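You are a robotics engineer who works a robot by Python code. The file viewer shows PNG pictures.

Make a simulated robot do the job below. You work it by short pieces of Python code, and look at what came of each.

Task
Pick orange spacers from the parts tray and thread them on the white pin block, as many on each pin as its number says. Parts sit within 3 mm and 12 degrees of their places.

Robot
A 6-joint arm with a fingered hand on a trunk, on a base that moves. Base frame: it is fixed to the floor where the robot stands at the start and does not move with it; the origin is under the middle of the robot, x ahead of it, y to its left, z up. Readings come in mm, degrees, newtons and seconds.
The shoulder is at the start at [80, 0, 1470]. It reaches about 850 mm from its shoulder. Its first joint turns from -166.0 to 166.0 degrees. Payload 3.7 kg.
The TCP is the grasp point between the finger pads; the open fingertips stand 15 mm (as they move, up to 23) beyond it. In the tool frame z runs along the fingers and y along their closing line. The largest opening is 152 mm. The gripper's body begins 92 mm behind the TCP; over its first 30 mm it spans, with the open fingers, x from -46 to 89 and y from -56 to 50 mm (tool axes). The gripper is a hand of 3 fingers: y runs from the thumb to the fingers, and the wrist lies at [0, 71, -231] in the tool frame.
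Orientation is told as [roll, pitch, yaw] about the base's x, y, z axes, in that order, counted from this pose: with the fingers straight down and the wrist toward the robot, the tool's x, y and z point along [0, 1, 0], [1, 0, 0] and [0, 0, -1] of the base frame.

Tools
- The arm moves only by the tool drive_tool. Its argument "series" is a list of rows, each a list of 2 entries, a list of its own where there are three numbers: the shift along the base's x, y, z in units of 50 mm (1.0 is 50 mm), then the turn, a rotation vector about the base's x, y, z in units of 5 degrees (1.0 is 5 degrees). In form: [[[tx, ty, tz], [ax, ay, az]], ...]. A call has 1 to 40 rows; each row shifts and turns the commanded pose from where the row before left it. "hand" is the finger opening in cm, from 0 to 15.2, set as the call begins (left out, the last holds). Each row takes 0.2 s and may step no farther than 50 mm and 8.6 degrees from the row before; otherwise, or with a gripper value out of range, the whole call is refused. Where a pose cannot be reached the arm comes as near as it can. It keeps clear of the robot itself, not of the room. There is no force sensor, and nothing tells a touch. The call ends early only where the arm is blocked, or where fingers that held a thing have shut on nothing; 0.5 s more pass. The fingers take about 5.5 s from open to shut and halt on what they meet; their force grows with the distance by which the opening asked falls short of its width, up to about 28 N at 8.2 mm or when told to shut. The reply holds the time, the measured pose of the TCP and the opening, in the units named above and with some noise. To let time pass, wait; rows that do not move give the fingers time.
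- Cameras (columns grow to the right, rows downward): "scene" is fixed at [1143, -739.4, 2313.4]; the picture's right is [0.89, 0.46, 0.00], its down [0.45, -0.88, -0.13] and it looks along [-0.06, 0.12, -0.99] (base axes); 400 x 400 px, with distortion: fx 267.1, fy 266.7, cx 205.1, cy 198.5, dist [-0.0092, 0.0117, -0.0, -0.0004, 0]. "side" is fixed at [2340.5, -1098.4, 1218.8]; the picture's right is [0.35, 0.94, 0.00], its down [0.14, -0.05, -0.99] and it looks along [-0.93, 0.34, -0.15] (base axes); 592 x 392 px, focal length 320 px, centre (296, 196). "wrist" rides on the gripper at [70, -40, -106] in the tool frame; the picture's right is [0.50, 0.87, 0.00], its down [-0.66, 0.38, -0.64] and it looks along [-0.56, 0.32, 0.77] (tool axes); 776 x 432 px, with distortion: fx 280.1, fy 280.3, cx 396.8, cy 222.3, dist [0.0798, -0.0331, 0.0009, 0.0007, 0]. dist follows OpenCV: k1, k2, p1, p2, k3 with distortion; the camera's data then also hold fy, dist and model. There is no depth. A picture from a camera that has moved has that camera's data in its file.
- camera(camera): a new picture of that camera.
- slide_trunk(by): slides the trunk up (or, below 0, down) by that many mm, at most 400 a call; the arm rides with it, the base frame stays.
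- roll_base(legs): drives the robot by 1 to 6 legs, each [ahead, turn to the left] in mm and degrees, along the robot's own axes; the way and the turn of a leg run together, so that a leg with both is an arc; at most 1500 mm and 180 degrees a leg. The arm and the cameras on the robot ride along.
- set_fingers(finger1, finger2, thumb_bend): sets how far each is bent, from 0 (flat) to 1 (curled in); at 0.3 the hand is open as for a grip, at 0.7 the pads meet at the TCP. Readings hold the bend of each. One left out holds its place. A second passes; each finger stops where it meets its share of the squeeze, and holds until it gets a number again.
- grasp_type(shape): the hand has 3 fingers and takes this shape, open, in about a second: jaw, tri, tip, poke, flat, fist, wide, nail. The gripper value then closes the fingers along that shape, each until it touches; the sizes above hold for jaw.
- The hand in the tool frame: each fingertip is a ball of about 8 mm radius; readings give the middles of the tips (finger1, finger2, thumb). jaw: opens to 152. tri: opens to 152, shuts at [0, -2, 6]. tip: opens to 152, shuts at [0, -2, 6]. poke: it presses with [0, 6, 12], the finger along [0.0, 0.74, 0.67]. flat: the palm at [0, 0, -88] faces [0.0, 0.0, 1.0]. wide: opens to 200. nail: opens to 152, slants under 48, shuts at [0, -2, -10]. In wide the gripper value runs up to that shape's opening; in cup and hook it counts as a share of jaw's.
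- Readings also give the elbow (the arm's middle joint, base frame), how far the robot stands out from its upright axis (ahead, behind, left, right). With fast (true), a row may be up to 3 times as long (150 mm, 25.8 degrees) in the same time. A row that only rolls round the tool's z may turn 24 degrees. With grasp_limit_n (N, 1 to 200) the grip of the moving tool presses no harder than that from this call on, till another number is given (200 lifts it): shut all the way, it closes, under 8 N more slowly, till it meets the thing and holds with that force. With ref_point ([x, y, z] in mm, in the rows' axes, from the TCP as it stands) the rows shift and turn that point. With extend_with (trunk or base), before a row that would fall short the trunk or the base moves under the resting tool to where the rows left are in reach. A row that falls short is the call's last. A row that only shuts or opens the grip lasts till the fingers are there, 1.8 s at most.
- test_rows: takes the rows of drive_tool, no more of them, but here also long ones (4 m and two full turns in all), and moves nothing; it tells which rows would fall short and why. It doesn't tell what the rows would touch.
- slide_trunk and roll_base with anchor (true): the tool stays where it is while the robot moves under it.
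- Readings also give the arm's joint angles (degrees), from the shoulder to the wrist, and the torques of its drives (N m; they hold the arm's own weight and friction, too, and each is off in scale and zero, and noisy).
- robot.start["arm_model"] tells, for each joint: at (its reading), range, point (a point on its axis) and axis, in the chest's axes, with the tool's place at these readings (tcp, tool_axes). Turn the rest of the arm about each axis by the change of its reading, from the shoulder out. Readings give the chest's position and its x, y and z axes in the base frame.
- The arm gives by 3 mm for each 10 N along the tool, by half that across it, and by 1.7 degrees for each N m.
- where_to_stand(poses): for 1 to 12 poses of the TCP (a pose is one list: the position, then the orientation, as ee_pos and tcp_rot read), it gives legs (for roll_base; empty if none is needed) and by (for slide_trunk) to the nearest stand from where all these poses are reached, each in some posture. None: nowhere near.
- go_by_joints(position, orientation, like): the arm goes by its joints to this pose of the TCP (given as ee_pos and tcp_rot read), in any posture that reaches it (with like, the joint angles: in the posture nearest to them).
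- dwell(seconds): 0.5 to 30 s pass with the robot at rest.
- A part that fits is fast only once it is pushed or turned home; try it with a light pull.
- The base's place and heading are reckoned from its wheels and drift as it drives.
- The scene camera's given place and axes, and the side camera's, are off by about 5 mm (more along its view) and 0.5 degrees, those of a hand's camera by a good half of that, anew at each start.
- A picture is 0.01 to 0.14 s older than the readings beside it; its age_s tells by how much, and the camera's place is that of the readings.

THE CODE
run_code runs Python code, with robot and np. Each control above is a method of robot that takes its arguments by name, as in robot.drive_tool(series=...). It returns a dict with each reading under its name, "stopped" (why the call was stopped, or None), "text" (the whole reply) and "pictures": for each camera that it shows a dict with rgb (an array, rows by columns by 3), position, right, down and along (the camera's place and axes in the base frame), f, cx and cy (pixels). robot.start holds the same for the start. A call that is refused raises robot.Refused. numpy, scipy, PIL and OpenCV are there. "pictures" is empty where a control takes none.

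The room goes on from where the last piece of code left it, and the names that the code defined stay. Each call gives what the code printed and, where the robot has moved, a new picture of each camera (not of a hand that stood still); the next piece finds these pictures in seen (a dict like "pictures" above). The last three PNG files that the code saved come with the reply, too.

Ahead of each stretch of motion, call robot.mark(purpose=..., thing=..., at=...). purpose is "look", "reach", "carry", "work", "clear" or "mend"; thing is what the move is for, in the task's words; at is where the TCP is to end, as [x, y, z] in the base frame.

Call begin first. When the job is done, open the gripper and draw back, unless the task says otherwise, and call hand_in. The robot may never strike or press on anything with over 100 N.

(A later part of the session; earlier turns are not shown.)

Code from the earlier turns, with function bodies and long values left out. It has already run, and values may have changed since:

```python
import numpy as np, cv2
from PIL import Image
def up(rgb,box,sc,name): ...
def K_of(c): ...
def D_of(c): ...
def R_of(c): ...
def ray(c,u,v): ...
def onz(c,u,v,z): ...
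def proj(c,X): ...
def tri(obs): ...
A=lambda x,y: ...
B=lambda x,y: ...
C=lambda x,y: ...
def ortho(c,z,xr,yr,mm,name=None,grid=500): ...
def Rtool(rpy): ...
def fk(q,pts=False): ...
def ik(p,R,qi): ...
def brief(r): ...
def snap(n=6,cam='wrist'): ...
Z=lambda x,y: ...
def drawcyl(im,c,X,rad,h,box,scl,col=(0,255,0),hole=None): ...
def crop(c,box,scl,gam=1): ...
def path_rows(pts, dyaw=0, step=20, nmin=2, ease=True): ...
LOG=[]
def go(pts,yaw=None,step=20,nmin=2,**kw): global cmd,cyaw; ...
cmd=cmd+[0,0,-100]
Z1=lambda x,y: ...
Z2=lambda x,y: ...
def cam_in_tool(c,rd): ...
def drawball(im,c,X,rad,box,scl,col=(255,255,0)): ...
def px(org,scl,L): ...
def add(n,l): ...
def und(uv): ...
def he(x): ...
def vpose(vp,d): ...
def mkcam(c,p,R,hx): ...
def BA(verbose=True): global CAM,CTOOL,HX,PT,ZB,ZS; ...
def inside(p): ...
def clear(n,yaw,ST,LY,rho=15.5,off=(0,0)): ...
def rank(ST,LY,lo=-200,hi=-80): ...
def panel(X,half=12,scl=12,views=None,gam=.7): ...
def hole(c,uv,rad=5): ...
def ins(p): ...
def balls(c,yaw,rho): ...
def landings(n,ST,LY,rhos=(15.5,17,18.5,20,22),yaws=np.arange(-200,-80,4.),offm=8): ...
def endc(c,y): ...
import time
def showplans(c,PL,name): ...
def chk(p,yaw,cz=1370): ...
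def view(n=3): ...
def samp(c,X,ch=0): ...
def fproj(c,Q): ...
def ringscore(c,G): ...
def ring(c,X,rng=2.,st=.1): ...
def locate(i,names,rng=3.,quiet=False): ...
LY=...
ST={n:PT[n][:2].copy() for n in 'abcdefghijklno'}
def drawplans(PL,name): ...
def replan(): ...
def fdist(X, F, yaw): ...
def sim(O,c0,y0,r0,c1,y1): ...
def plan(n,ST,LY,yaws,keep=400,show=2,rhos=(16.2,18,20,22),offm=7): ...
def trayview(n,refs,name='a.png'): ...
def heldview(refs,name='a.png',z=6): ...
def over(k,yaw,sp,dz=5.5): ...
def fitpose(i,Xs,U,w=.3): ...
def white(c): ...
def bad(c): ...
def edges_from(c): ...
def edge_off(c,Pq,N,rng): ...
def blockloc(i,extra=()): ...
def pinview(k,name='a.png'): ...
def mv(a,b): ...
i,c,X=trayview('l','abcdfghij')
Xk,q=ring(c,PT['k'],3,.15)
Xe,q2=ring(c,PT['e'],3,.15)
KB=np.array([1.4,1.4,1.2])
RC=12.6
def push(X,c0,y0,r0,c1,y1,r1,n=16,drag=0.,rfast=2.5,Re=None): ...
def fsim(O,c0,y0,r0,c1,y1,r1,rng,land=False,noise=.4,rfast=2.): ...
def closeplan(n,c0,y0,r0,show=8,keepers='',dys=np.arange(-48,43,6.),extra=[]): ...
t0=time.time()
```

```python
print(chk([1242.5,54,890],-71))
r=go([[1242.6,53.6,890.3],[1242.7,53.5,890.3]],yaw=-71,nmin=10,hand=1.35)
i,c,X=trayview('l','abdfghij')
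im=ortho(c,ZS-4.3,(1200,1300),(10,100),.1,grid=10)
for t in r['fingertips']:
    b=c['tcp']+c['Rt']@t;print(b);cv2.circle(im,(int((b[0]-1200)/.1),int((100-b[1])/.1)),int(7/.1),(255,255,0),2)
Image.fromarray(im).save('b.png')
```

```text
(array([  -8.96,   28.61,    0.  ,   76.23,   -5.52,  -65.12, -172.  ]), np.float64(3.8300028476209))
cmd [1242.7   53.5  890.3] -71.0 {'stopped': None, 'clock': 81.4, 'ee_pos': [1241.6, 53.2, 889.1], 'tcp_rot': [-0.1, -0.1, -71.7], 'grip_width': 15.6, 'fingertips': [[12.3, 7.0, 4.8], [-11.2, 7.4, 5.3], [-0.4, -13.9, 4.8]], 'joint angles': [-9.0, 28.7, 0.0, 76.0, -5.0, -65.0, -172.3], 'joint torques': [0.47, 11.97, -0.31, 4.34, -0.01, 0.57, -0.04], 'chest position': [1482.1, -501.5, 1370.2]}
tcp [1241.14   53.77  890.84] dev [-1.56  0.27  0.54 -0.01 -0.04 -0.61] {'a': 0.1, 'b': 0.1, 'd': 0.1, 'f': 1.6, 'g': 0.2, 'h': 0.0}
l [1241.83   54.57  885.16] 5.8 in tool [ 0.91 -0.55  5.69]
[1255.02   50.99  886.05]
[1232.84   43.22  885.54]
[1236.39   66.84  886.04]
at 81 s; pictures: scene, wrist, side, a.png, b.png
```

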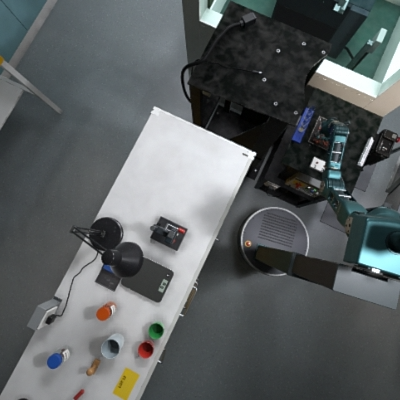

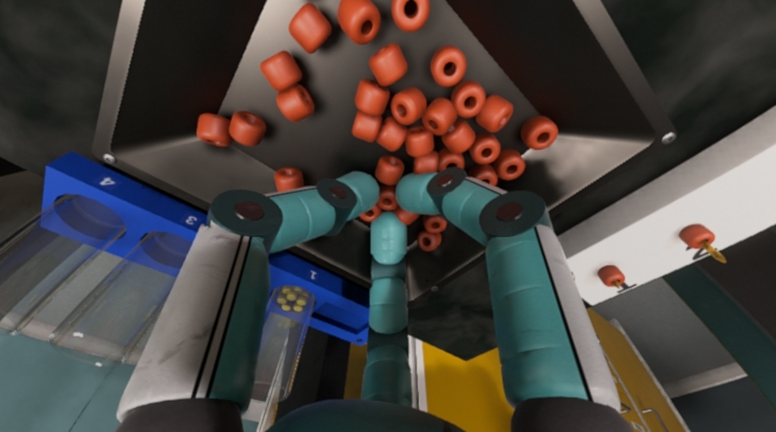

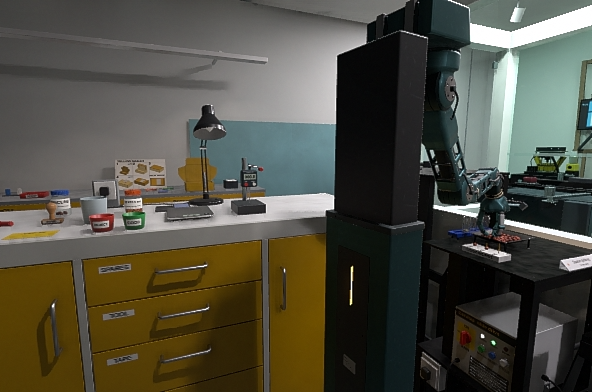

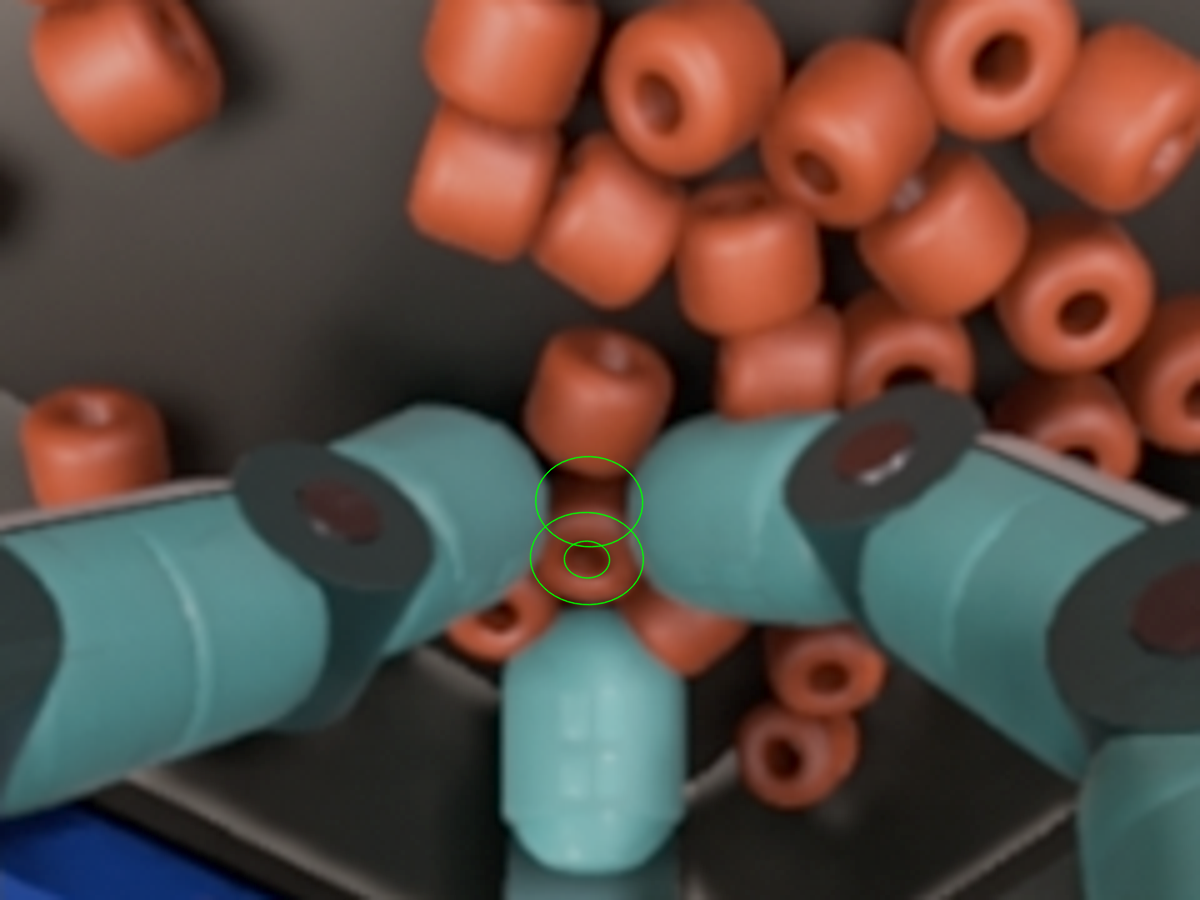

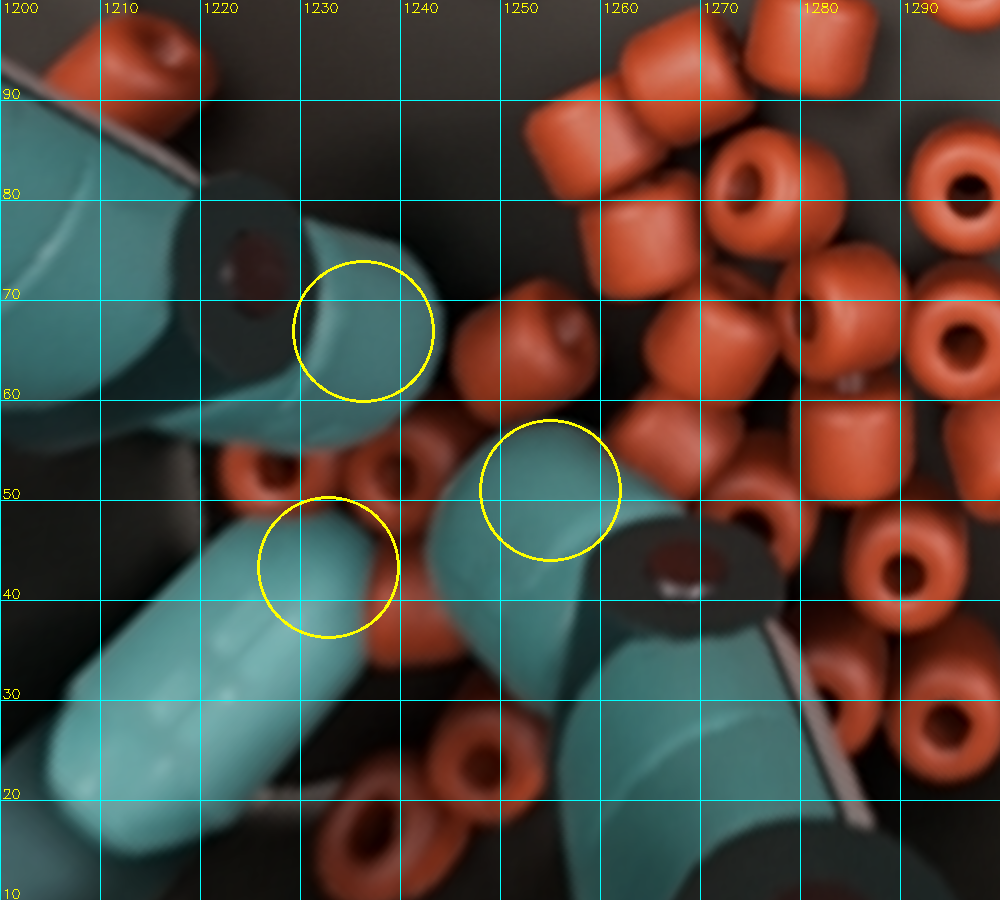

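```python
r=go([cmd+[3,-.5,-.2]],yaw=-74,nmin=2)
r=go([cmd],nmin=1,hand=0,grasp_limit_n=5)
i,c,X=heldview('abdgh')
```

```text
cmd [1245.7   53.   890.1] -74.0 {'stopped': None, 'clock': 82.5, 'ee_pos': [1246.8, 53.4, 889.3], 'tcp_rot': [-0.1, 0.0, -74.0], 'grip_width': 15.6, 'fingertips': [[12.3, 7.0, 4.8], [-11.2, 7.4, 5.3], [-0.4, -13.9, 4.8]], 'joint angles': [-8.8, 28.3, 0.0, 76.7, -6.5, -65.4, -170.1], 'joint torques': [0.46, 12.28, -0.26, 4.46, 0.02, 0.54, -0.12], 'chest position': [1482.1, -501.5, 1370.2]}
cmd [1245.7   53.   890.1] -74.0 {'stopped': None, 'clock': 82.9, 'ee_pos': [1246.8, 53.5, 889.3], 'tcp_rot': [-0.1, 0.0, -74.0], 'grip_width': 15.6, 'fingertips': [[12.3, 7.0, 4.8], [-11.2, 7.4, 5.3], [-0.4, -13.9, 4.8]], 'joint angles': [-8.8, 28.3, 0.0, 76.7, -6.5, -65.4, -170.1], 'joint torques': [0.46, 11.83, -0.49, 4.19, 0.02, 0.56, -0.06], 'chest position': [1482.0, -501.5, 1370.2]}
tcp [1245.74   53.31  890.8 ] dev [ 0.04  0.31  0.7  -0.   -0.03  0.  ] {'a': 0.1, 'b': 0.2, 'd': 0.2, 'g': 0.1, 'h': 0.0}
bore in tool [ 0.67 -0.52  6.  ] 5.9
at 83 s; pictures: scene, wrist, side, a.png
```

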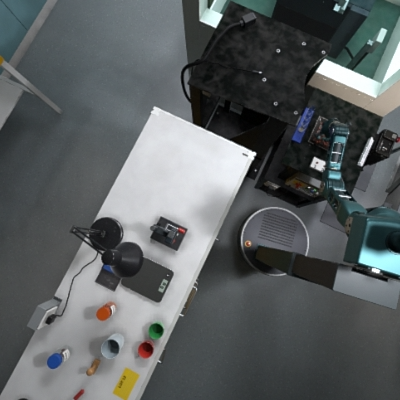

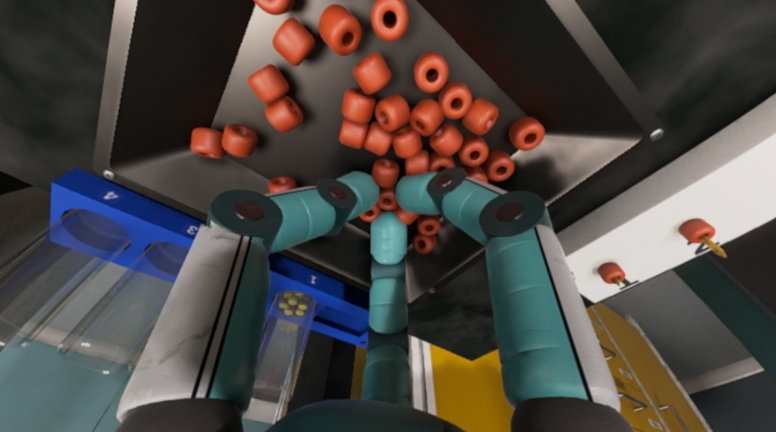

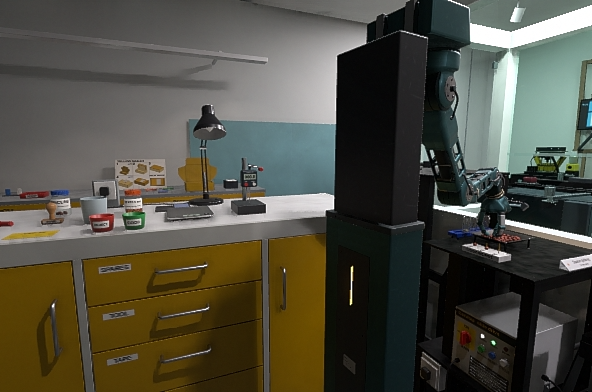

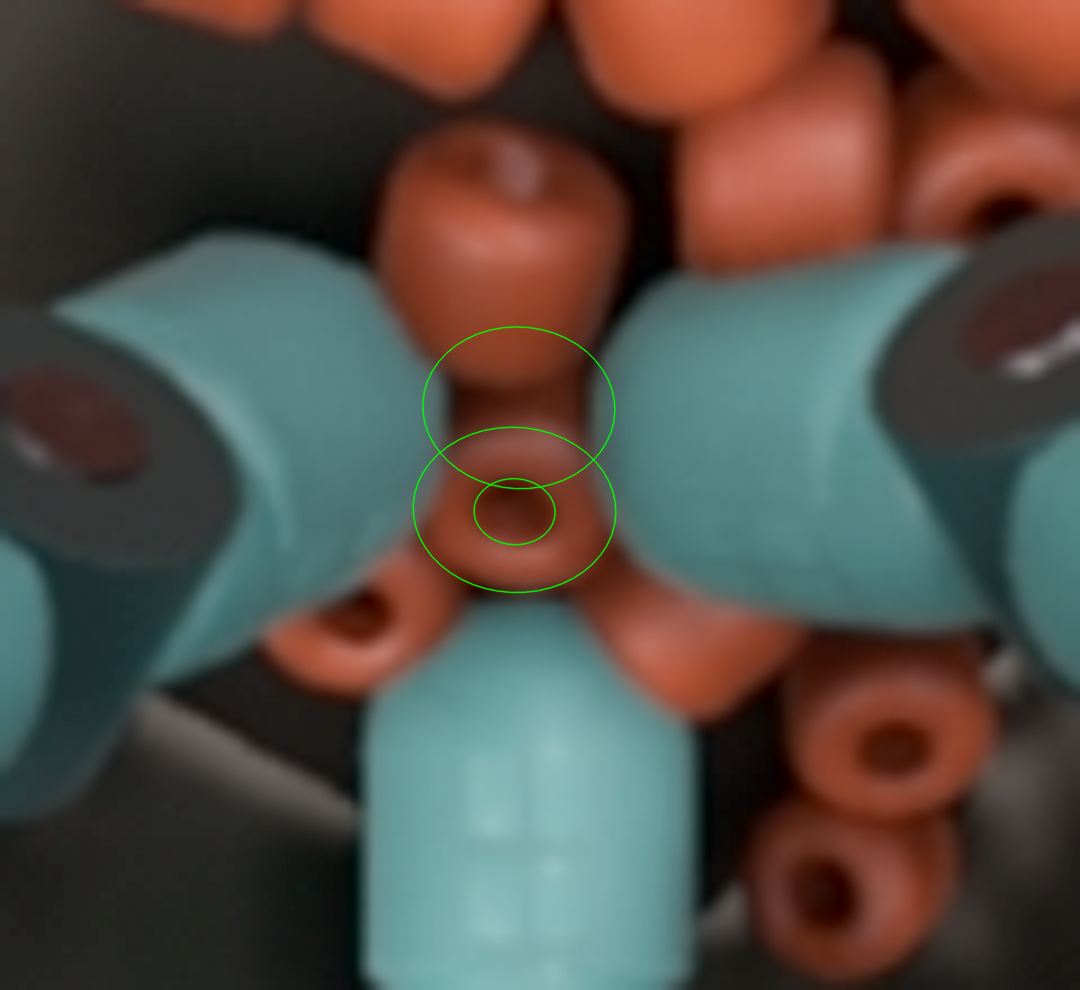

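```python
pk=onz(c,368.6,212.5,ZS);pL2=onz(c,385,172.3,ZS-4.2);pL1=onz(c,406.5,210,ZS-4.2);pl_=c['tcp']+c['Rt']@X
tips=np.array([c['tcp']+c['Rt']@t for t in r['fingertips']])
for nme,q in(('l',pl_),('k',pk),('L1',pL1),('L2',pL2)): print(nme,q,'to l %.1f'%np.linalg.norm((q-pl_)[:2]),'to tips',np.linalg.norm((tips-q)[:,:2],axis=1))
for n in 'ofc': print(n,ring(c,PT[n],3,.15),PT[n])
im=ortho(c,ZS-4.3,(1195,1320),(5,130),.11,grid=10);Image.fromarray(im).save('b.png')
```

```text
l [1246.25   54.    884.8 ] to l 0.0 to tips [13.85 14.27 13.42]
k [1235.04   55.64  885.16] to l 11.3 to tips [25.11 12.68 12.71]
L1 [1247.69   41.07  880.96] to l 13.0 to tips [14.78 10.87 26.22]
L2 [1255.49   64.31  880.96] to l 13.8 to tips [14.9  28.12 14.13]
o (array([1250.22,   26.58,  885.16]), np.float32(6.396451)) [1250.08   27.41  885.16]
f (array([1297.61,   67.62,  885.21]), np.float32(9.884476)) [1295.81   67.14  885.21]
c (array([1282.07,   32.39,  885.04]), np.float32(2.860003)) [1282.47   32.27  885.04]
at 83 s; pictures: b.png
```

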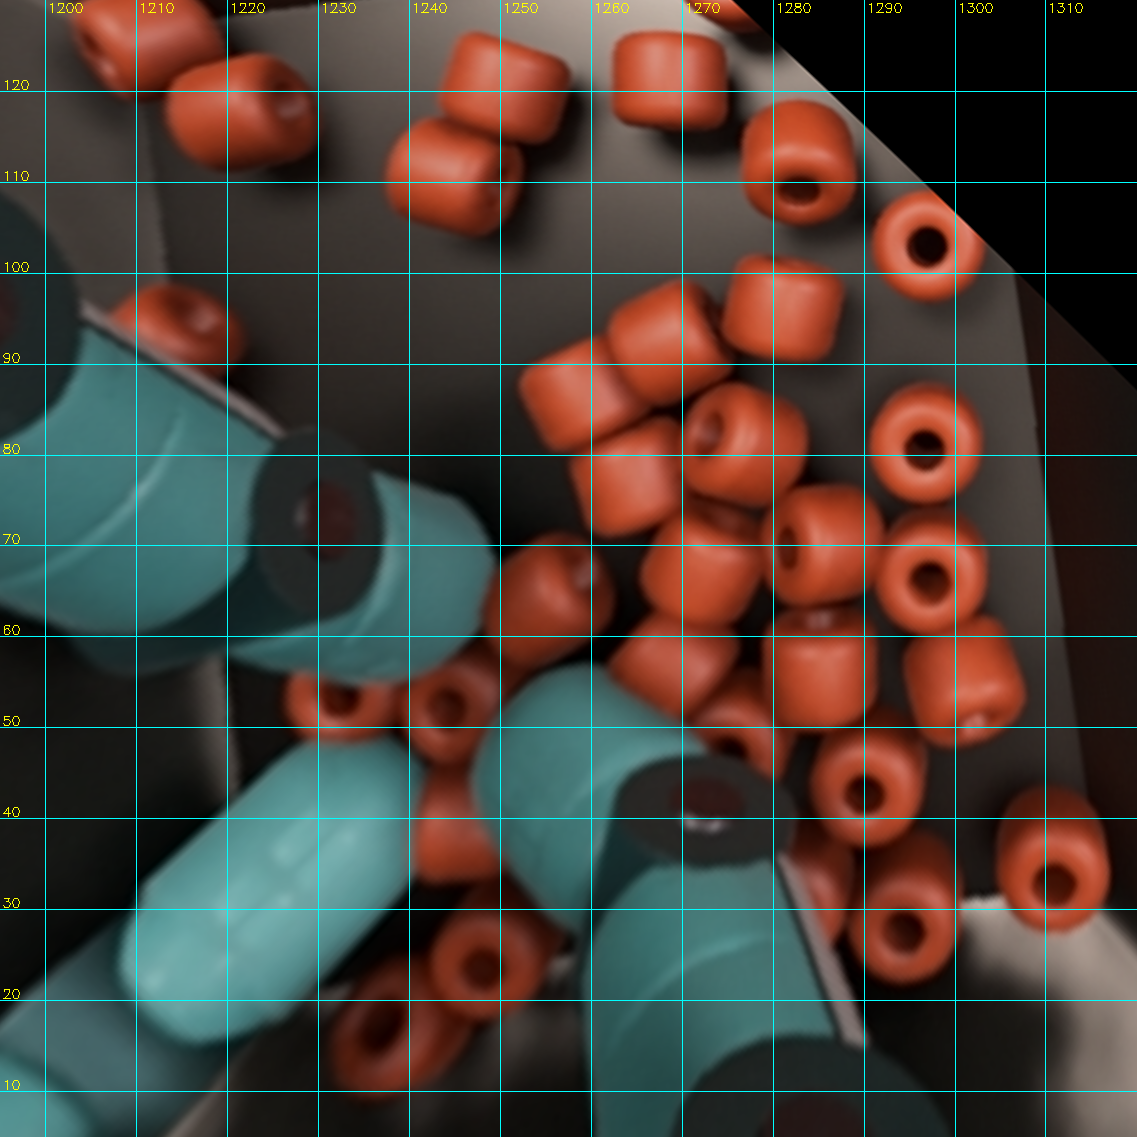

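```python
def fsim2(O,W,rng,land=False,noise=.4,N1=18):
    """W: (B,phases+1,4) waypoints x,y,yaw,rho; then a full close. disc 0 is the target"""
    f4=np.float32;Bn=len(W);n=len(O);nph=W.shape[1]-1
    cn=lambda *s:rng.normal(size=s)+1j*rng.normal(size=s)
    org=O[0]@[1,1j];X=((O@[1,1j])[None]+noise*cn(Bn,n)-org).astype(np.complex64);X0=X.copy()
    Cw=W[...,0]+1j*W[...,1]-org+noise*cn(Bn,1)*.5+noise*cn(Bn,nph+1)*(np.arange(nph+1)>0)
    I,J=np.triu_indices(n,1);m=np.linalg.norm(O[I]-O[J],axis=1)<24;I,J=I[m],J[m]
    near=np.nonzero(np.linalg.norm(O-O[0],axis=1)<42)[0];Kd=np.repeat(near,3);Kf=np.tile(np.arange(3),len(near))
    SI=np.eye(n,dtype=f4)[I];SJ=np.eye(n,dtype=f4)[J];SK=np.eye(n,dtype=f4)[Kd];SD=(SI-SJ).astype(np.complex64);SS=SI+SJ;SKc=SK.astype(np.complex64)
    mus=rng.uniform(.25,.55,(Bn,1)).astype(f4);mup=rng.uniform(.8,1.3,(Bn,1)).astype(f4);rc=rng.uniform(13.1,13.8,(Bn,1));w=rng.uniform(1,2.5,(Bn,1)).astype(f4)
    ang=np.array([60,-60,180]);rho=np.repeat(W[:,0,3:],3,1).astype(float);N0,N2=(6 if land else 0),20
    Fp=Cw[:,:1]+rho*np.exp(1j*np.radians(W[:,0,2:3]+ang));stuck=np.zeros((Bn,3),bool);jam=np.zeros(Bn);done=np.zeros(Bn,bool)
    for s_ in range(N0+N1*nph+N2):
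        T=np.clip((s_+1-N0)/N1,0,nph);ph=int(min(max(np.ceil(T)-1,0),nph-1));t=T-ph;R_=rc-(6*(1-(s_+1)/N0) if s_<N0 else 0)
        if N0<=s_<N0+N1*nph:
            tg=W[:,ph+1,3:];rho=np.where(tg>rho,tg,np.where(stuck,rho,np.maximum(tg,rho-.8)))
        elif s_>=N0: rho=np.where(stuck,rho,np.maximum(8,rho-.45))
        er=np.exp(1j*np.radians((W[:,ph,2]*(1-t)+W[:,ph+1,2]*t)[:,None]+ang));F=(Cw[:,ph]*(1-t)+Cw[:,ph+1]*t)[:,None]+rho*er;dF=(F-Fp)[:,Kf];Fp=F
        d=X[:,Kd]-F[:,Kf];e=er[:,Kf];sx=(d*e.conj()).real;d=d-(np.maximum(0,sx)*(1-1/KB2[Kf])-np.minimum(0,sx)*.08)*e;Lf=abs(d);nf=(d/Lf).astype(np.complex64);pf=(R_-Lf).astype(f4);tf=(dF*nf.conj()).imag.astype(f4);nfc=nf.conj()
        d=X[:,I]-X[:,J];L=abs(d);nn=d/L;pp=11.5-L;nnc=nn.conj()
        v=np.zeros((Bn,n),np.complex64);om=np.zeros((Bn,n),f4);ln=np.zeros_like(pp);lt=ln.copy();fn=np.zeros_like(pf);ft=fn.copy()
        for it in range(10):
            u=v[:,Kd]*nfc;a=np.maximum(0,fn+.7*(pf-u.real));v+=((a-fn)*nf)@SKc;fn=a
            u=(v[:,I]-v[:,J])*nnc;a=np.maximum(0,ln+.4*(pp-u.real));v+=((a-ln)*nn)@SD;ln=a
            for _ in range(2):
                b=np.clip(ft-((v[:,Kd]*nfc).imag-om[:,Kd]-tf)/(1+w)*.8,-mup*fn,mup*fn);v+=(1j*(b-ft)*nf)@SKc;om-=w*((b-ft)@SK);ft=b
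            b=np.clip(lt-.8*(((v[:,I]-v[:,J])*nnc).imag-om[:,I]-om[:,J])/(2+2*w),-mus*ln,mus*ln);v+=(1j*(b-lt)*nn)@SD;om-=w*((b-lt)@SS);lt=b
        X=X+v*~done[:,None];res=(pf-(v[:,Kd]*nfc).real).reshape(Bn,-1,3);stuck=res.max(1)>.35
        two=(np.sort(res[:,1:],2)[:,:,1]>-.1).any(1)&(s_>0)
        jam+=np.where(done,0,np.maximum(0,res[:,1:].max((1,2))-.12)+.3*two);done|=res[:,0].min(1)>.05
    gap=abs(X[:,1:]-X[:,:1]).min(1)
    return jam+np.where(done,0,5),gap,X+org,abs(X[:,0]-Cw[:,-1])
KB2=np.array([1.3,1.3,1.13])
LY=np.array([(1290,126.5),(1268.8,121),(1250.6,120.3),(1283,112.2),(1245,110.5),(1268.8,92.4),(1281.4,96.2),(1214,92.5),(1222,117.8),(1211.5,125.6),(1259,86.5),(1264,77.5),(1277,81),(1285.5,70),(1272,67.7),(1255.5,64.3),(1285.2,56),(1301,55),(1269,56.5),(1267.5,38.2),(1249,41),(1216,64),(1219,32),(1239.4,19.2)])
PT['l']=np.r_[pl_[:2],ZS];PT['k']=pk;PT['o']=ring(c,PT['o'],3,.15)[0];PT['f']=ring(c,PT['f'],3,.15)[0];PT['e']=np.array([1275.8,49,ZS])
for n in ST: ST[n]=PT[n][:2].copy()
def world(n,R=44):
    nm=[n]+['L']*len(LY)+[k for k in ST if k!=n];O=np.vstack([ST[n]]+[LY]+[v for k,v in ST.items() if k!=n]);m=np.linalg.norm(O-ST[n],axis=1)<R;return O[m],np.array(nm)[m]
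def evalW(n,W,rep,rng,keepers,land=False):
    O,nm=world(n);jam,gap,Xf,off=fsim2(O,np.repeat(W,rep,0),rng,land)
    disp=abs(Xf-O@[1,1j]);kp=np.array([a in keepers for a in nm]);R=lambda a:a.reshape(len(W),rep,*a.shape[1:]).mean(1)
    wl=np.maximum(0,1.5-ins(balls(W[:,1:,:2],W[:,1:,2],W[:,1:,3])).min((1,2)))
    cost=R(jam+.5*np.maximum(0,15.3-gap)+.002*disp.sum(1)+.05*disp[:,kp].sum(1)+.15*np.maximum(0,off-2))+.5*wl
    return cost,R(jam),R(gap),R(Xf),R(disp),nm
def cem(n,mk,lo,hi,keepers,N=1500,iters=3,land=False,extra=None,show=6):
    rng=np.random.default_rng(1);lo,hi=np.array(lo,float),np.array(hi,float);g=rng.uniform(lo,hi,(N,len(lo)))
    ex=extra or (lambda W:0)
    if extra:
        g=rng.uniform(lo,hi,(N*20,len(lo)));g=g[np.argsort(ex(mk(g)))[:N]]
    for it in range(iters+1):
        cost=evalW(n,mk(g),1 if it==0 else 4,rng,keepers,land)[0]+ex(mk(g));g=g[np.argsort(cost)[:40]]
        if it<iters: g=np.vstack([g,np.clip(np.repeat(g,7,0)+rng.normal(size=(280,len(lo)))*(hi-lo)*.06,lo,hi)])
    W=mk(g);cost,jam,gap,Xf,disp,nm=evalW(n,W,20,rng,keepers,land);cost=cost+ex(W);js=np.argsort(cost)[:show]
    for j in js: print(W[j].round(1).tolist(),'cost %.2f jam %.2f gap %.1f tot %.0f'%(cost[j],jam[j],gap[j],disp[j].sum()),{str(a):(round(x.real),round(x.imag)) for a,x,d in zip(nm,Xf[j],disp[j]) if a!='L' and d>1.2})
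    return W[js],Xf[js],nm,cost[js]
w_0=np.r_[c['tcp'][:2],-74,14.]
def mk(g):
    W=np.repeat(w_0[None,None],len(g),0).repeat(3,1);W[:,1,:3]+=g[:,:3];W[:,1,3]=g[:,3];W[:,2,:3]=W[:,1,:3]+g[:,4:7];W[:,2,3]=g[:,3];return W
t0=time.time();res=cem('l',mk,[-14,-8,-45,15.6,-12,-12,-40],[8,22,0,17.5,12,16,0],'oe');print(time.time()-t0)
```

```text
[[1245.7, 53.3, -74.0, 14.0], [1249.3, 56.3, -98.1, 15.9], [1246.0, 57.9, -115.3, 15.9]] cost 0.34 jam 0.03 gap 16.5 tot 56 {'l': (1245, 56), 'e': (1279, 48), 'k': (1235, 70)}
[[1245.7, 53.3, -74.0, 14.0], [1249.0, 57.2, -101.6, 15.6], [1246.7, 56.4, -114.2, 15.6]] cost 0.36 jam 0.03 gap 16.4 tot 55 {'l': (1246, 55), 'e': (1279, 47), 'k': (1235, 68)}
[[1245.7, 53.3, -74.0, 14.0], [1249.6, 56.1, -98.4, 15.9], [1247.2, 56.7, -114.3, 15.9]] cost 0.39 jam 0.03 gap 16.3 tot 60 {'l': (1247, 55), 'e': (1280, 47), 'k': (1235, 69)}
[[1245.7, 53.3, -74.0, 14.0], [1236.2, 63.1, -119.0, 15.6], [1238.9, 56.2, -155.2, 15.6]] cost 0.41 jam 0.01 gap 15.7 tot 96 {'l': (1238, 56), 'e': (1279, 47), 'k': (1239, 72)}
[[1245.7, 53.3, -74.0, 14.0], [1235.6, 63.5, -106.6, 16.0], [1245.5, 55.7, -126.2, 16.0]] cost 0.42 jam 0.02 gap 15.9 tot 70 {'l': (1245, 56), 'e': (1278, 47), 'k': (1237, 70), 'o': (1251, 25)}
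[[1245.7, 53.3, -74.0, 14.0], [1248.4, 53.2, -101.5, 15.8], [1246.0, 55.8, -118.9, 15.8]] cost 0.44 jam 0.03 gap 16.4 tot 65 {'l': (1246, 55), 'e': (1280, 46), 'k': (1236, 69)}
10.067865133285522
at 83 s; pictures: none, as the robot has not moved
```

```python
Ws=np.array([[w_0,[*a,rh],[*b,rh]] for rh in(16.2,17.2) for a,b in[((1249,56.3,-98),(1246,57.5,-115)),((1247.5,56.5,-96),(1244.5,58,-122)),((1245,56,-100),(1244.5,58,-126)),((1243,58,-100),(1243.5,58,-130)),((1240,60,-104),(1243,57,-134)),((1247,57,-100),(1244,58,-134))]])
cost,jam,gap,Xf,disp,nm=evalW('l',Ws,40,np.random.default_rng(2),'oe')
for j in range(len(Ws)): print(Ws[j,1:].round(1).tolist(),'cost %.2f jam %.2f gap %.1f tot %.0f'%(cost[j],jam[j],gap[j],disp[j].sum()),{str(a):(round(x.real),round(x.imag)) for a,x,d in zip(nm,Xf[j],disp[j]) if a!='L' and d>.8})
```

```text
[[1249.0, 56.3, -98.0, 16.2], [1246.0, 57.5, -115.0, 16.2]] cost 0.44 jam 0.10 gap 16.0 tot 57 {'l': (1245, 56), 'e': (1279, 48), 'k': (1236, 69)}
[[1247.5, 56.5, -96.0, 16.2], [1244.5, 58.0, -122.0, 16.2]] cost 0.97 jam 0.46 gap 15.5 tot 65 {'l': (1244, 57), 'e': (1279, 48), 'k': (1237, 71)}
[[1245.0, 56.0, -100.0, 16.2], [1244.5, 58.0, -126.0, 16.2]] cost 4.04 jam 3.08 gap 14.4 tot 70 {'l': (1244, 58), 'e': (1279, 47), 'k': (1238, 71)}
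[[1243.0, 58.0, -100.0, 16.2], [1243.5, 58.0, -130.0, 16.2]] cost 8.93 jam 7.16 gap 12.5 tot 71 {'l': (1243, 58), 'e': (1278, 48), 'k': (1239, 70), 'o': (1250, 26)}
[[1240.0, 60.0, -104.0, 16.2], [1243.0, 57.0, -134.0, 16.2]] cost 11.84 jam 10.31 gap 13.1 tot 74 {'l': (1242, 57), 'e': (1278, 48), 'k': (1239, 70), 'o': (1250, 24)}
[[1247.0, 57.0, -100.0, 16.2], [1244.0, 58.0, -134.0, 16.2]] cost 1.05 jam 0.41 gap 16.2 tot 85 {'l': (1244, 58), 'e': (1280, 47), 'k': (1238, 73), 'o': (1249, 25)}
[[1249.0, 56.3, -98.0, 17.2], [1246.0, 57.5, -115.0, 17.2]] cost 3.11 jam 2.37 gap 14.6 tot 61 {'l': (1245, 56), 'e': (1280, 48), 'k': (1237, 69)}
[[1247.5, 56.5, -96.0, 17.2], [1244.5, 58.0, -122.0, 17.2]] cost 4.89 jam 3.60 gap 13.4 tot 70 {'l': (1244, 58), 'e': (1279, 48), 'k': (1238, 70)}
[[1245.0, 56.0, -100.0, 17.2], [1244.5, 58.0, -126.0, 17.2]] cost 10.09 jam 8.09 gap 12.1 tot 75 {'l': (1244, 58), 'e': (1279, 48), 'k': (1239, 69)}
[[1243.0, 58.0, -100.0, 17.2], [1243.5, 58.0, -130.0, 17.2]] cost 14.87 jam 12.65 gap 11.7 tot 78 {'l': (1244, 59), 'e': (1279, 48), 'k': (1239, 69), 'o': (1249, 25)}
[[1240.0, 60.0, -104.0, 17.2], [1243.0, 57.0, -134.0, 17.2]] cost 16.62 jam 14.24 gap 11.5 tot 81 {'l': (1242, 57), 'e': (1279, 48), 'k': (1240, 68), 'o': (1249, 23)}
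[[1247.0, 57.0, -100.0, 17.2], [1244.0, 58.0, -134.0, 17.2]] cost 4.42 jam 3.28 gap 14.4 tot 91 {'l': (1245, 58), 'e': (1280, 48), 'k': (1240, 72), 'o': (1249, 25)}
at 83 s; pictures: none, as the robot has not moved
```

```python
robot.mark(purpose='mend',thing='orange spacer in the parts tray',at=[1245.5,57.8,890.5])
r=go([[1249.3,56.2,890.3]],yaw=-98,nmin=7,hand=1.6)
rh=np.hypot(*np.array(r['fingertips'])[:,:2].T);print(rh)
if rh.mean()>14.8: r=go([[1245.5,57.8,890.2]],yaw=-118,nmin=5)
def mapview(n,refs,xr=(1200,1320),yr=(10,130),mm=.12):
    i=view();locate(i,refs);c=CAM[i]
    X,q=ring(c,np.r_[c['tcp'][:2],ZS],4.5,.15);print(n,X,round(q,1),'in tool',c['Rt'].T@(X-c['tcp']))
    box=(310,130,470,260);im=crop(c,box,7,.8);drawcyl(im,c,X,5.5,10,box,7,hole=2.2);Image.fromarray(im).save('a.png')
    im=ortho(c,ZS-4.3,xr,yr,mm,grid=10)
    for t in LOG[-1][2]['fingertips']:
        b=c['tcp']+c['Rt']@t;cv2.circle(im,(int((b[0]-xr[0])/mm),int((yr[1]-b[1])/mm)),int(7.5/mm),(255,255,0),2)
    Image.fromarray(im).save('b.png');return i,c,X
i,c,X=mapview('l','abghij')
```

```text
cmd [1249.3   56.2  890.3] -98.0 {'stopped': None, 'clock': 84.8, 'ee_pos': [1247.9, 56.6, 889.6], 'tcp_rot': [-0.2, 0.4, -98.0], 'grip_width': 14.6, 'fingertips': [[12.3, 7.0, 4.8], [-11.8, 6.7, 5.7], [0.3, -14.7, 5.5]], 'joint angles': [-11.8, 30.6, 0.0, 72.4, -24.0, -70.3, -142.2], 'joint torques': [0.67, 11.25, -0.35, 3.78, -0.27, 0.35, -0.12], 'chest position': [1482.1, -501.9, 1370.2]}
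[14.15 13.57 14.7 ]
tcp [1248.63   56.77  890.81] dev [-0.67  0.57  0.51  0.2   0.03  0.12] {'a': 0.1, 'b': 0.1, 'g': 0.1, 'h': 0.1, 'i': 0.1, 'j': 0.2}
l [1249.31   57.24  885.16] 7.7 in tool [ 0.62 -0.54  5.66]
at 85 s; pictures: scene, wrist, side, a.png, b.png
```

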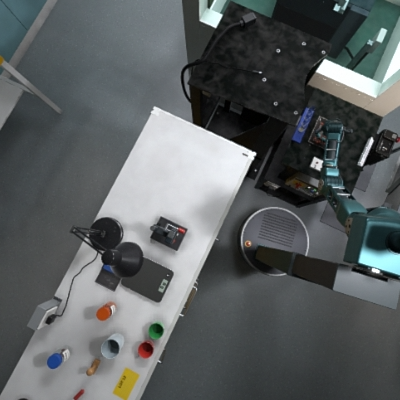

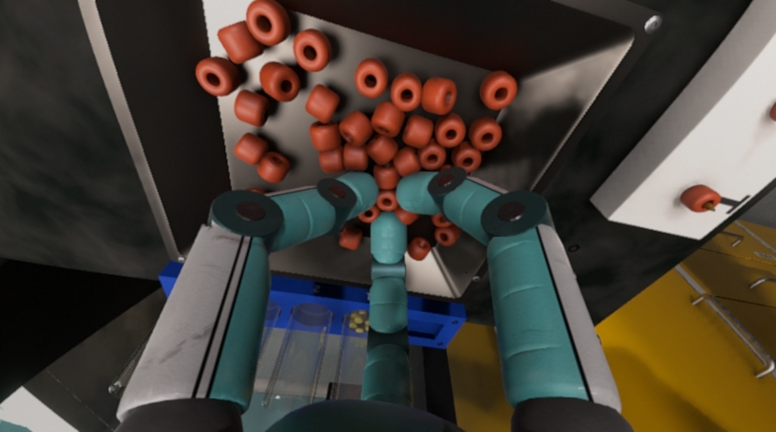

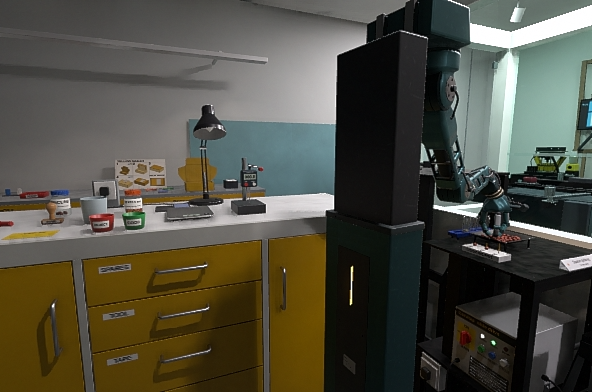

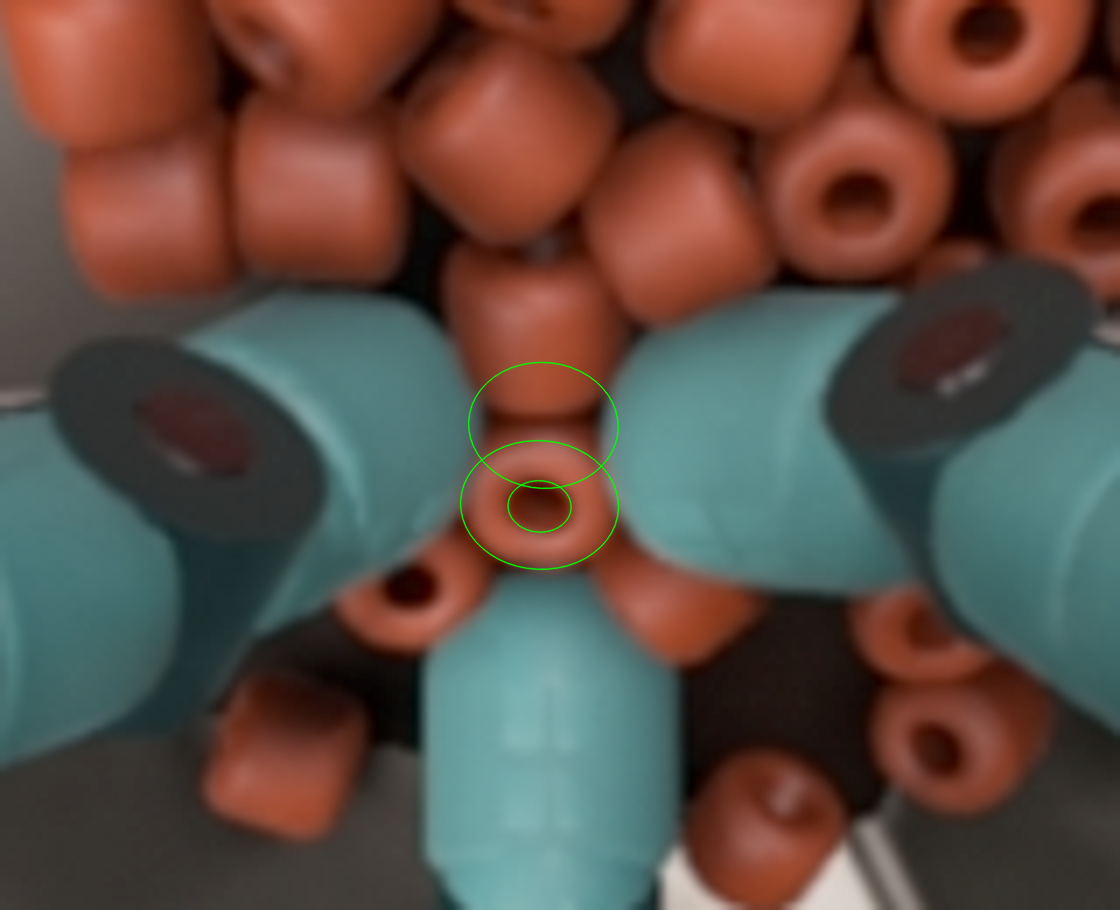

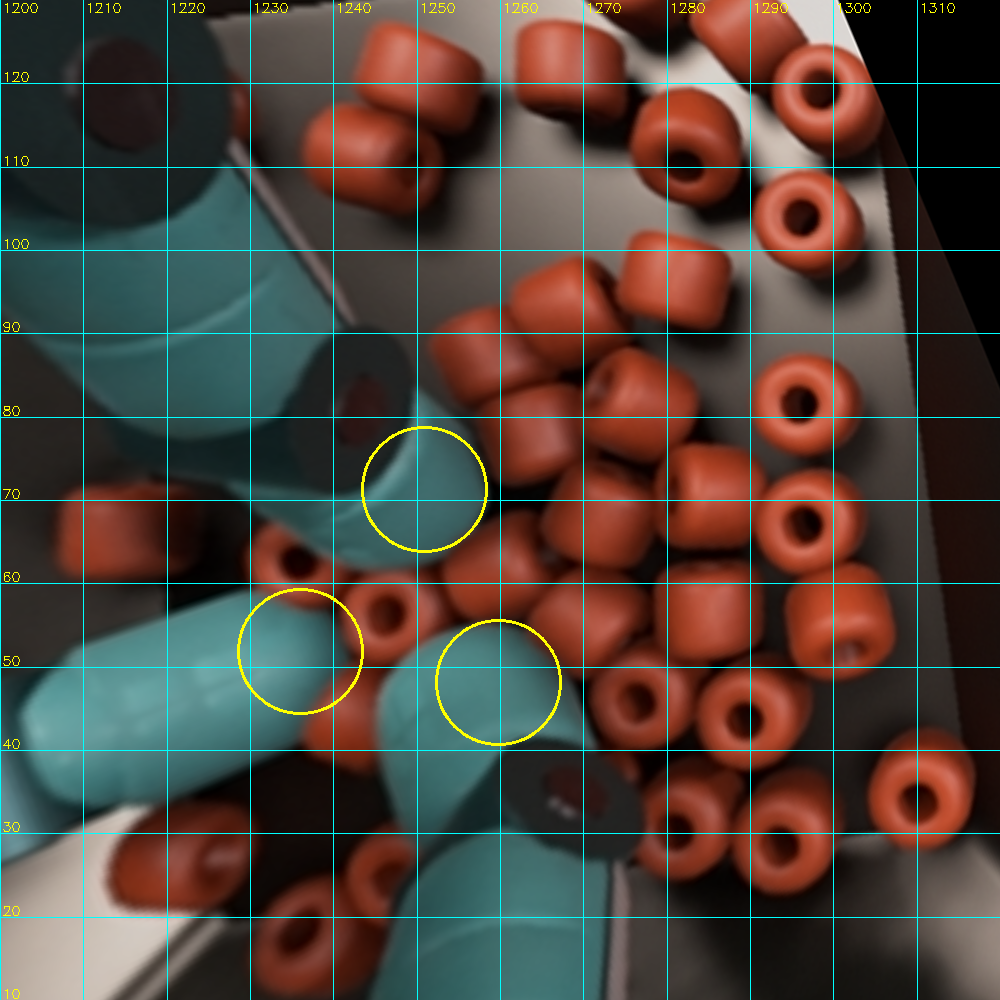

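```python
PT['l']=X;PT['k']=onz(c,*px((310,130),7,[(411,590)])[0],ZS)
for n,g in(('e',(1278,46)),('d',PT['d'][:2]),('c',PT['c'][:2]),('f',PT['f'][:2])): Xn,q=ring(c,np.r_[g,ZS],3,.15);print(n,Xn,q);PT[n]=Xn
print('k',PT['k'],'o',onz(c,*px((310,130),7,[(935,625)])[0],ZS))
for n in ST: ST[n]=PT[n][:2].copy()
mv((1255.5,64.3),(1260.5,61.8));mv((1269,56.5),(1270.5,55));mv((1249,41),(1245.5,44.7));mv((1267.5,38.2),(1270,35));mv((1219,32),(1222,27));mv((1216,64),(1215.5,66.5))
w_0=np.r_[c['tcp'][:2],-98,14.]
def evalW(n,W,rep,rng,keepers,land=False):
    O,nm=world(n,52);jam,gap,Xf,off=fsim2(O,np.repeat(W,rep,0),rng,land,noise=.5)
    disp=abs(Xf-O@[1,1j]);kp=np.array([a in keepers for a in nm]);R=lambda a:a.reshape(len(W),rep,*a.shape[1:]).mean(1)
    wl=np.maximum(0,1.5-ins(balls(W[:,1:,:2],W[:,1:,2],W[:,1:,3])).min((1,2)))
    cst=jam+.5*np.maximum(0,16-gap)+.002*disp.sum(1)+.06*disp[:,kp].sum(1)+.15*np.maximum(0,off-2)
    for nx in NEXT:
        if nx in nm and nx!=n:
            j=list(nm).index(nx);dk=np.sort(abs(Xf[:,1:]-Xf[:,j:j+1]),1)[:,1:4];cst=cst+.06*np.maximum(0,20-dk).sum(1)+.1*np.maximum(0,13-ins(np.c_[Xf[:,j].real,Xf[:,j].imag]))
    dW=np.diff(W,axis=1)
    return R(cst)+.5*wl+.004*np.linalg.norm(dW[...,:2],axis=-1).sum(1)+.002*abs(dW[...,2]).sum(1),R(jam),R(gap),R(Xf),R(disp),nm
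NEXT='kl'
for tgt in 'lk':
  for r2 in(18.8,16.0):
    def mk(g):
        W=np.repeat(w_0[None,None],len(g),0).repeat(3,1);W[:,1,:3]+=g[:,:3];W[:,1,3]=18.8;W[:,2,:3]=W[:,1,:3]+g[:,3:6];W[:,2,3]=r2;return W
    print(tgt,r2);res=cem(tgt,mk,[-20,-10,-35,-14,-14,-35],[4,26,20,14,16,10],'oe',N=2500,iters=4,show=3)
```

```text
e [1278.36   47.14  885.16] 7.3818445
d [1290.71   45.01  885.16] 9.606129
c [1282.69   32.19  885.16] 7.6171455
f [1297.52   67.64  885.16] 10.340673
k [1238.89   63.17  885.16] o [1250.21   26.67  885.16]
l 18.8
[[1248.6, 56.8, -98.0, 14.0], [1242.7, 69.7, -133.0, 18.8], [1237.5, 55.7, -136.8, 18.8]] cost 0.83 jam 0.00 gap 15.9 tot 105 {'l': (1237, 57), 'c': (1284, 31), 'k': (1236, 73), 'o': (1250, 23)}
[[1248.6, 56.8, -98.0, 14.0], [1244.7, 71.3, -133.0, 18.8], [1236.5, 57.5, -137.1, 18.8]] cost 1.04 jam 0.17 gap 15.5 tot 112 {'l': (1237, 57), 'c': (1284, 32), 'k': (1234, 73), 'o': (1250, 25)}
[[1248.6, 56.8, -98.0, 14.0], [1241.3, 73.2, -129.6, 18.8], [1235.9, 59.7, -138.9, 18.8]] cost 1.23 jam 0.00 gap 14.6 tot 107 {'l': (1236, 61), 'k': (1234, 76)}
l 16.0
[[1248.6, 56.8, -98.0, 14.0], [1240.8, 70.0, -110.6, 18.8], [1241.6, 56.6, -122.2, 16.0]] cost 0.47 jam 0.04 gap 16.9 tot 70 {'l': (1242, 57), 'k': (1235, 72)}
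[[1248.6, 56.8, -98.0, 14.0], [1238.7, 70.2, -106.9, 18.8], [1241.7, 56.2, -120.1, 16.0]] cost 0.49 jam 0.02 gap 16.9 tot 66 {'l': (1241, 57), 'k': (1234, 72)}
[[1248.6, 56.8, -98.0, 14.0], [1238.8, 72.3, -113.5, 18.8], [1237.6, 58.3, -126.9, 16.0]] cost 0.51 jam 0.04 gap 17.1 tot 86 {'l': (1238, 59), 'k': (1233, 75)}
k 18.8
[[1248.6, 56.8, -98.0, 14.0], [1248.7, 71.2, -102.1, 18.8], [1238.8, 74.0, -120.7, 18.8]] cost 0.66 jam 0.00 gap 16.8 tot 105 {'k': (1240, 74), 'l': (1233, 58)}
[[1248.6, 56.8, -98.0, 14.0], [1245.8, 75.7, -97.0, 18.8], [1238.7, 71.6, -124.7, 18.8]] cost 0.80 jam 0.00 gap 17.7 tot 114 {'k': (1240, 71), 'e': (1279, 46), 'l': (1233, 52)}
[[1248.6, 56.8, -98.0, 14.0], [1247.7, 70.0, -97.5, 18.8], [1239.6, 74.2, -124.1, 18.8]] cost 0.82 jam 0.08 gap 16.8 tot 104 {'k': (1239, 73), 'e': (1279, 46), 'l': (1233, 58)}
k 16.0
[[1248.6, 56.8, -98.0, 14.0], [1248.4, 68.9, -102.4, 18.8], [1239.5, 77.6, -137.0, 16.0]] cost 0.61 jam 0.00 gap 17.2 tot 101 {'k': (1240, 77), 'e': (1279, 46), 'l': (1230, 59)}
[[1248.6, 56.8, -98.0, 14.0], [1248.0, 70.7, -100.9, 18.8], [1234.6, 77.6, -107.6, 16.0]] cost 0.72 jam 0.00 gap 18.2 tot 110 {'k': (1234, 77), 'e': (1279, 46), 'l': (1235, 57)}
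[[1248.6, 56.8, -98.0, 14.0], [1249.0, 68.1, -104.6, 18.8], [1238.3, 79.4, -139.6, 16.0]] cost 0.76 jam 0.00 gap 19.4 tot 105 {'k': (1239, 79), 'l': (1228, 60)}
at 85 s; pictures: none, as the robot has not moved
```

```python
r=go([cmd+[0,0,.8]],nmin=2,hand=2.1)
rh=np.hypot(*np.array(r['fingertips'])[:,:2].T);print(rh)
if rh.mean()>17: r=go([[1239.8,70.5,891]],yaw=-109,step=3)
i,c,X=mapview('l','abghij')
```

```text
cmd [1249.3   56.2  891.1] -98.0 {'stopped': None, 'clock': 86.0, 'ee_pos': [1248.1, 56.6, 890.1], 'tcp_rot': [0.0, 0.2, -98.0], 'grip_width': 21.3, 'fingertips': [[15.5, 9.5, 4.9], [-14.4, 9.1, 5.3], [-0.3, -17.7, 6.3]], 'joint angles': [-11.8, 30.6, 0.0, 72.5, -23.9, -70.4, -142.3], 'joint torques': [0.48, 12.16, -0.2, 4.52, -0.23, 0.46, -0.08], 'chest position': [1482.0, -501.5, 1370.2]}
[18.18 17.03 17.7 ]
cmd [1239.8   70.5  891. ] -109.0 {'stopped': None, 'clock': 87.7, 'ee_pos': [1238.9, 71.8, 890.7], 'tcp_rot': [-0.2, 0.1, -109.0], 'grip_width': 21.8, 'fingertips': [[16.1, 8.4, 5.7], [-16.5, 8.4, 5.4], [-0.3, -17.7, 6.3]], 'joint angles': [-13.1, 36.2, 0.0, 62.5, -30.5, -72.0, -128.8], 'joint torques': [0.18, 12.97, -0.46, 4.2, -0.38, 0.32, -0.06], 'chest position': [1482.0, -501.3, 1370.2]}
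tcp [1239.75   71.25  891.25] dev [-0.05  0.75  0.25  0.11  0.03  0.11] {'a': 0.2, 'b': 0.2, 'g': 0.2, 'h': 0.1, 'i': 0.2, 'j': 0.2}
l [1240.69   66.81  885.16] 7.9 in tool [2.34 3.9  6.09]
at 88 s; pictures: scene, wrist, side, a.png, b.png
```

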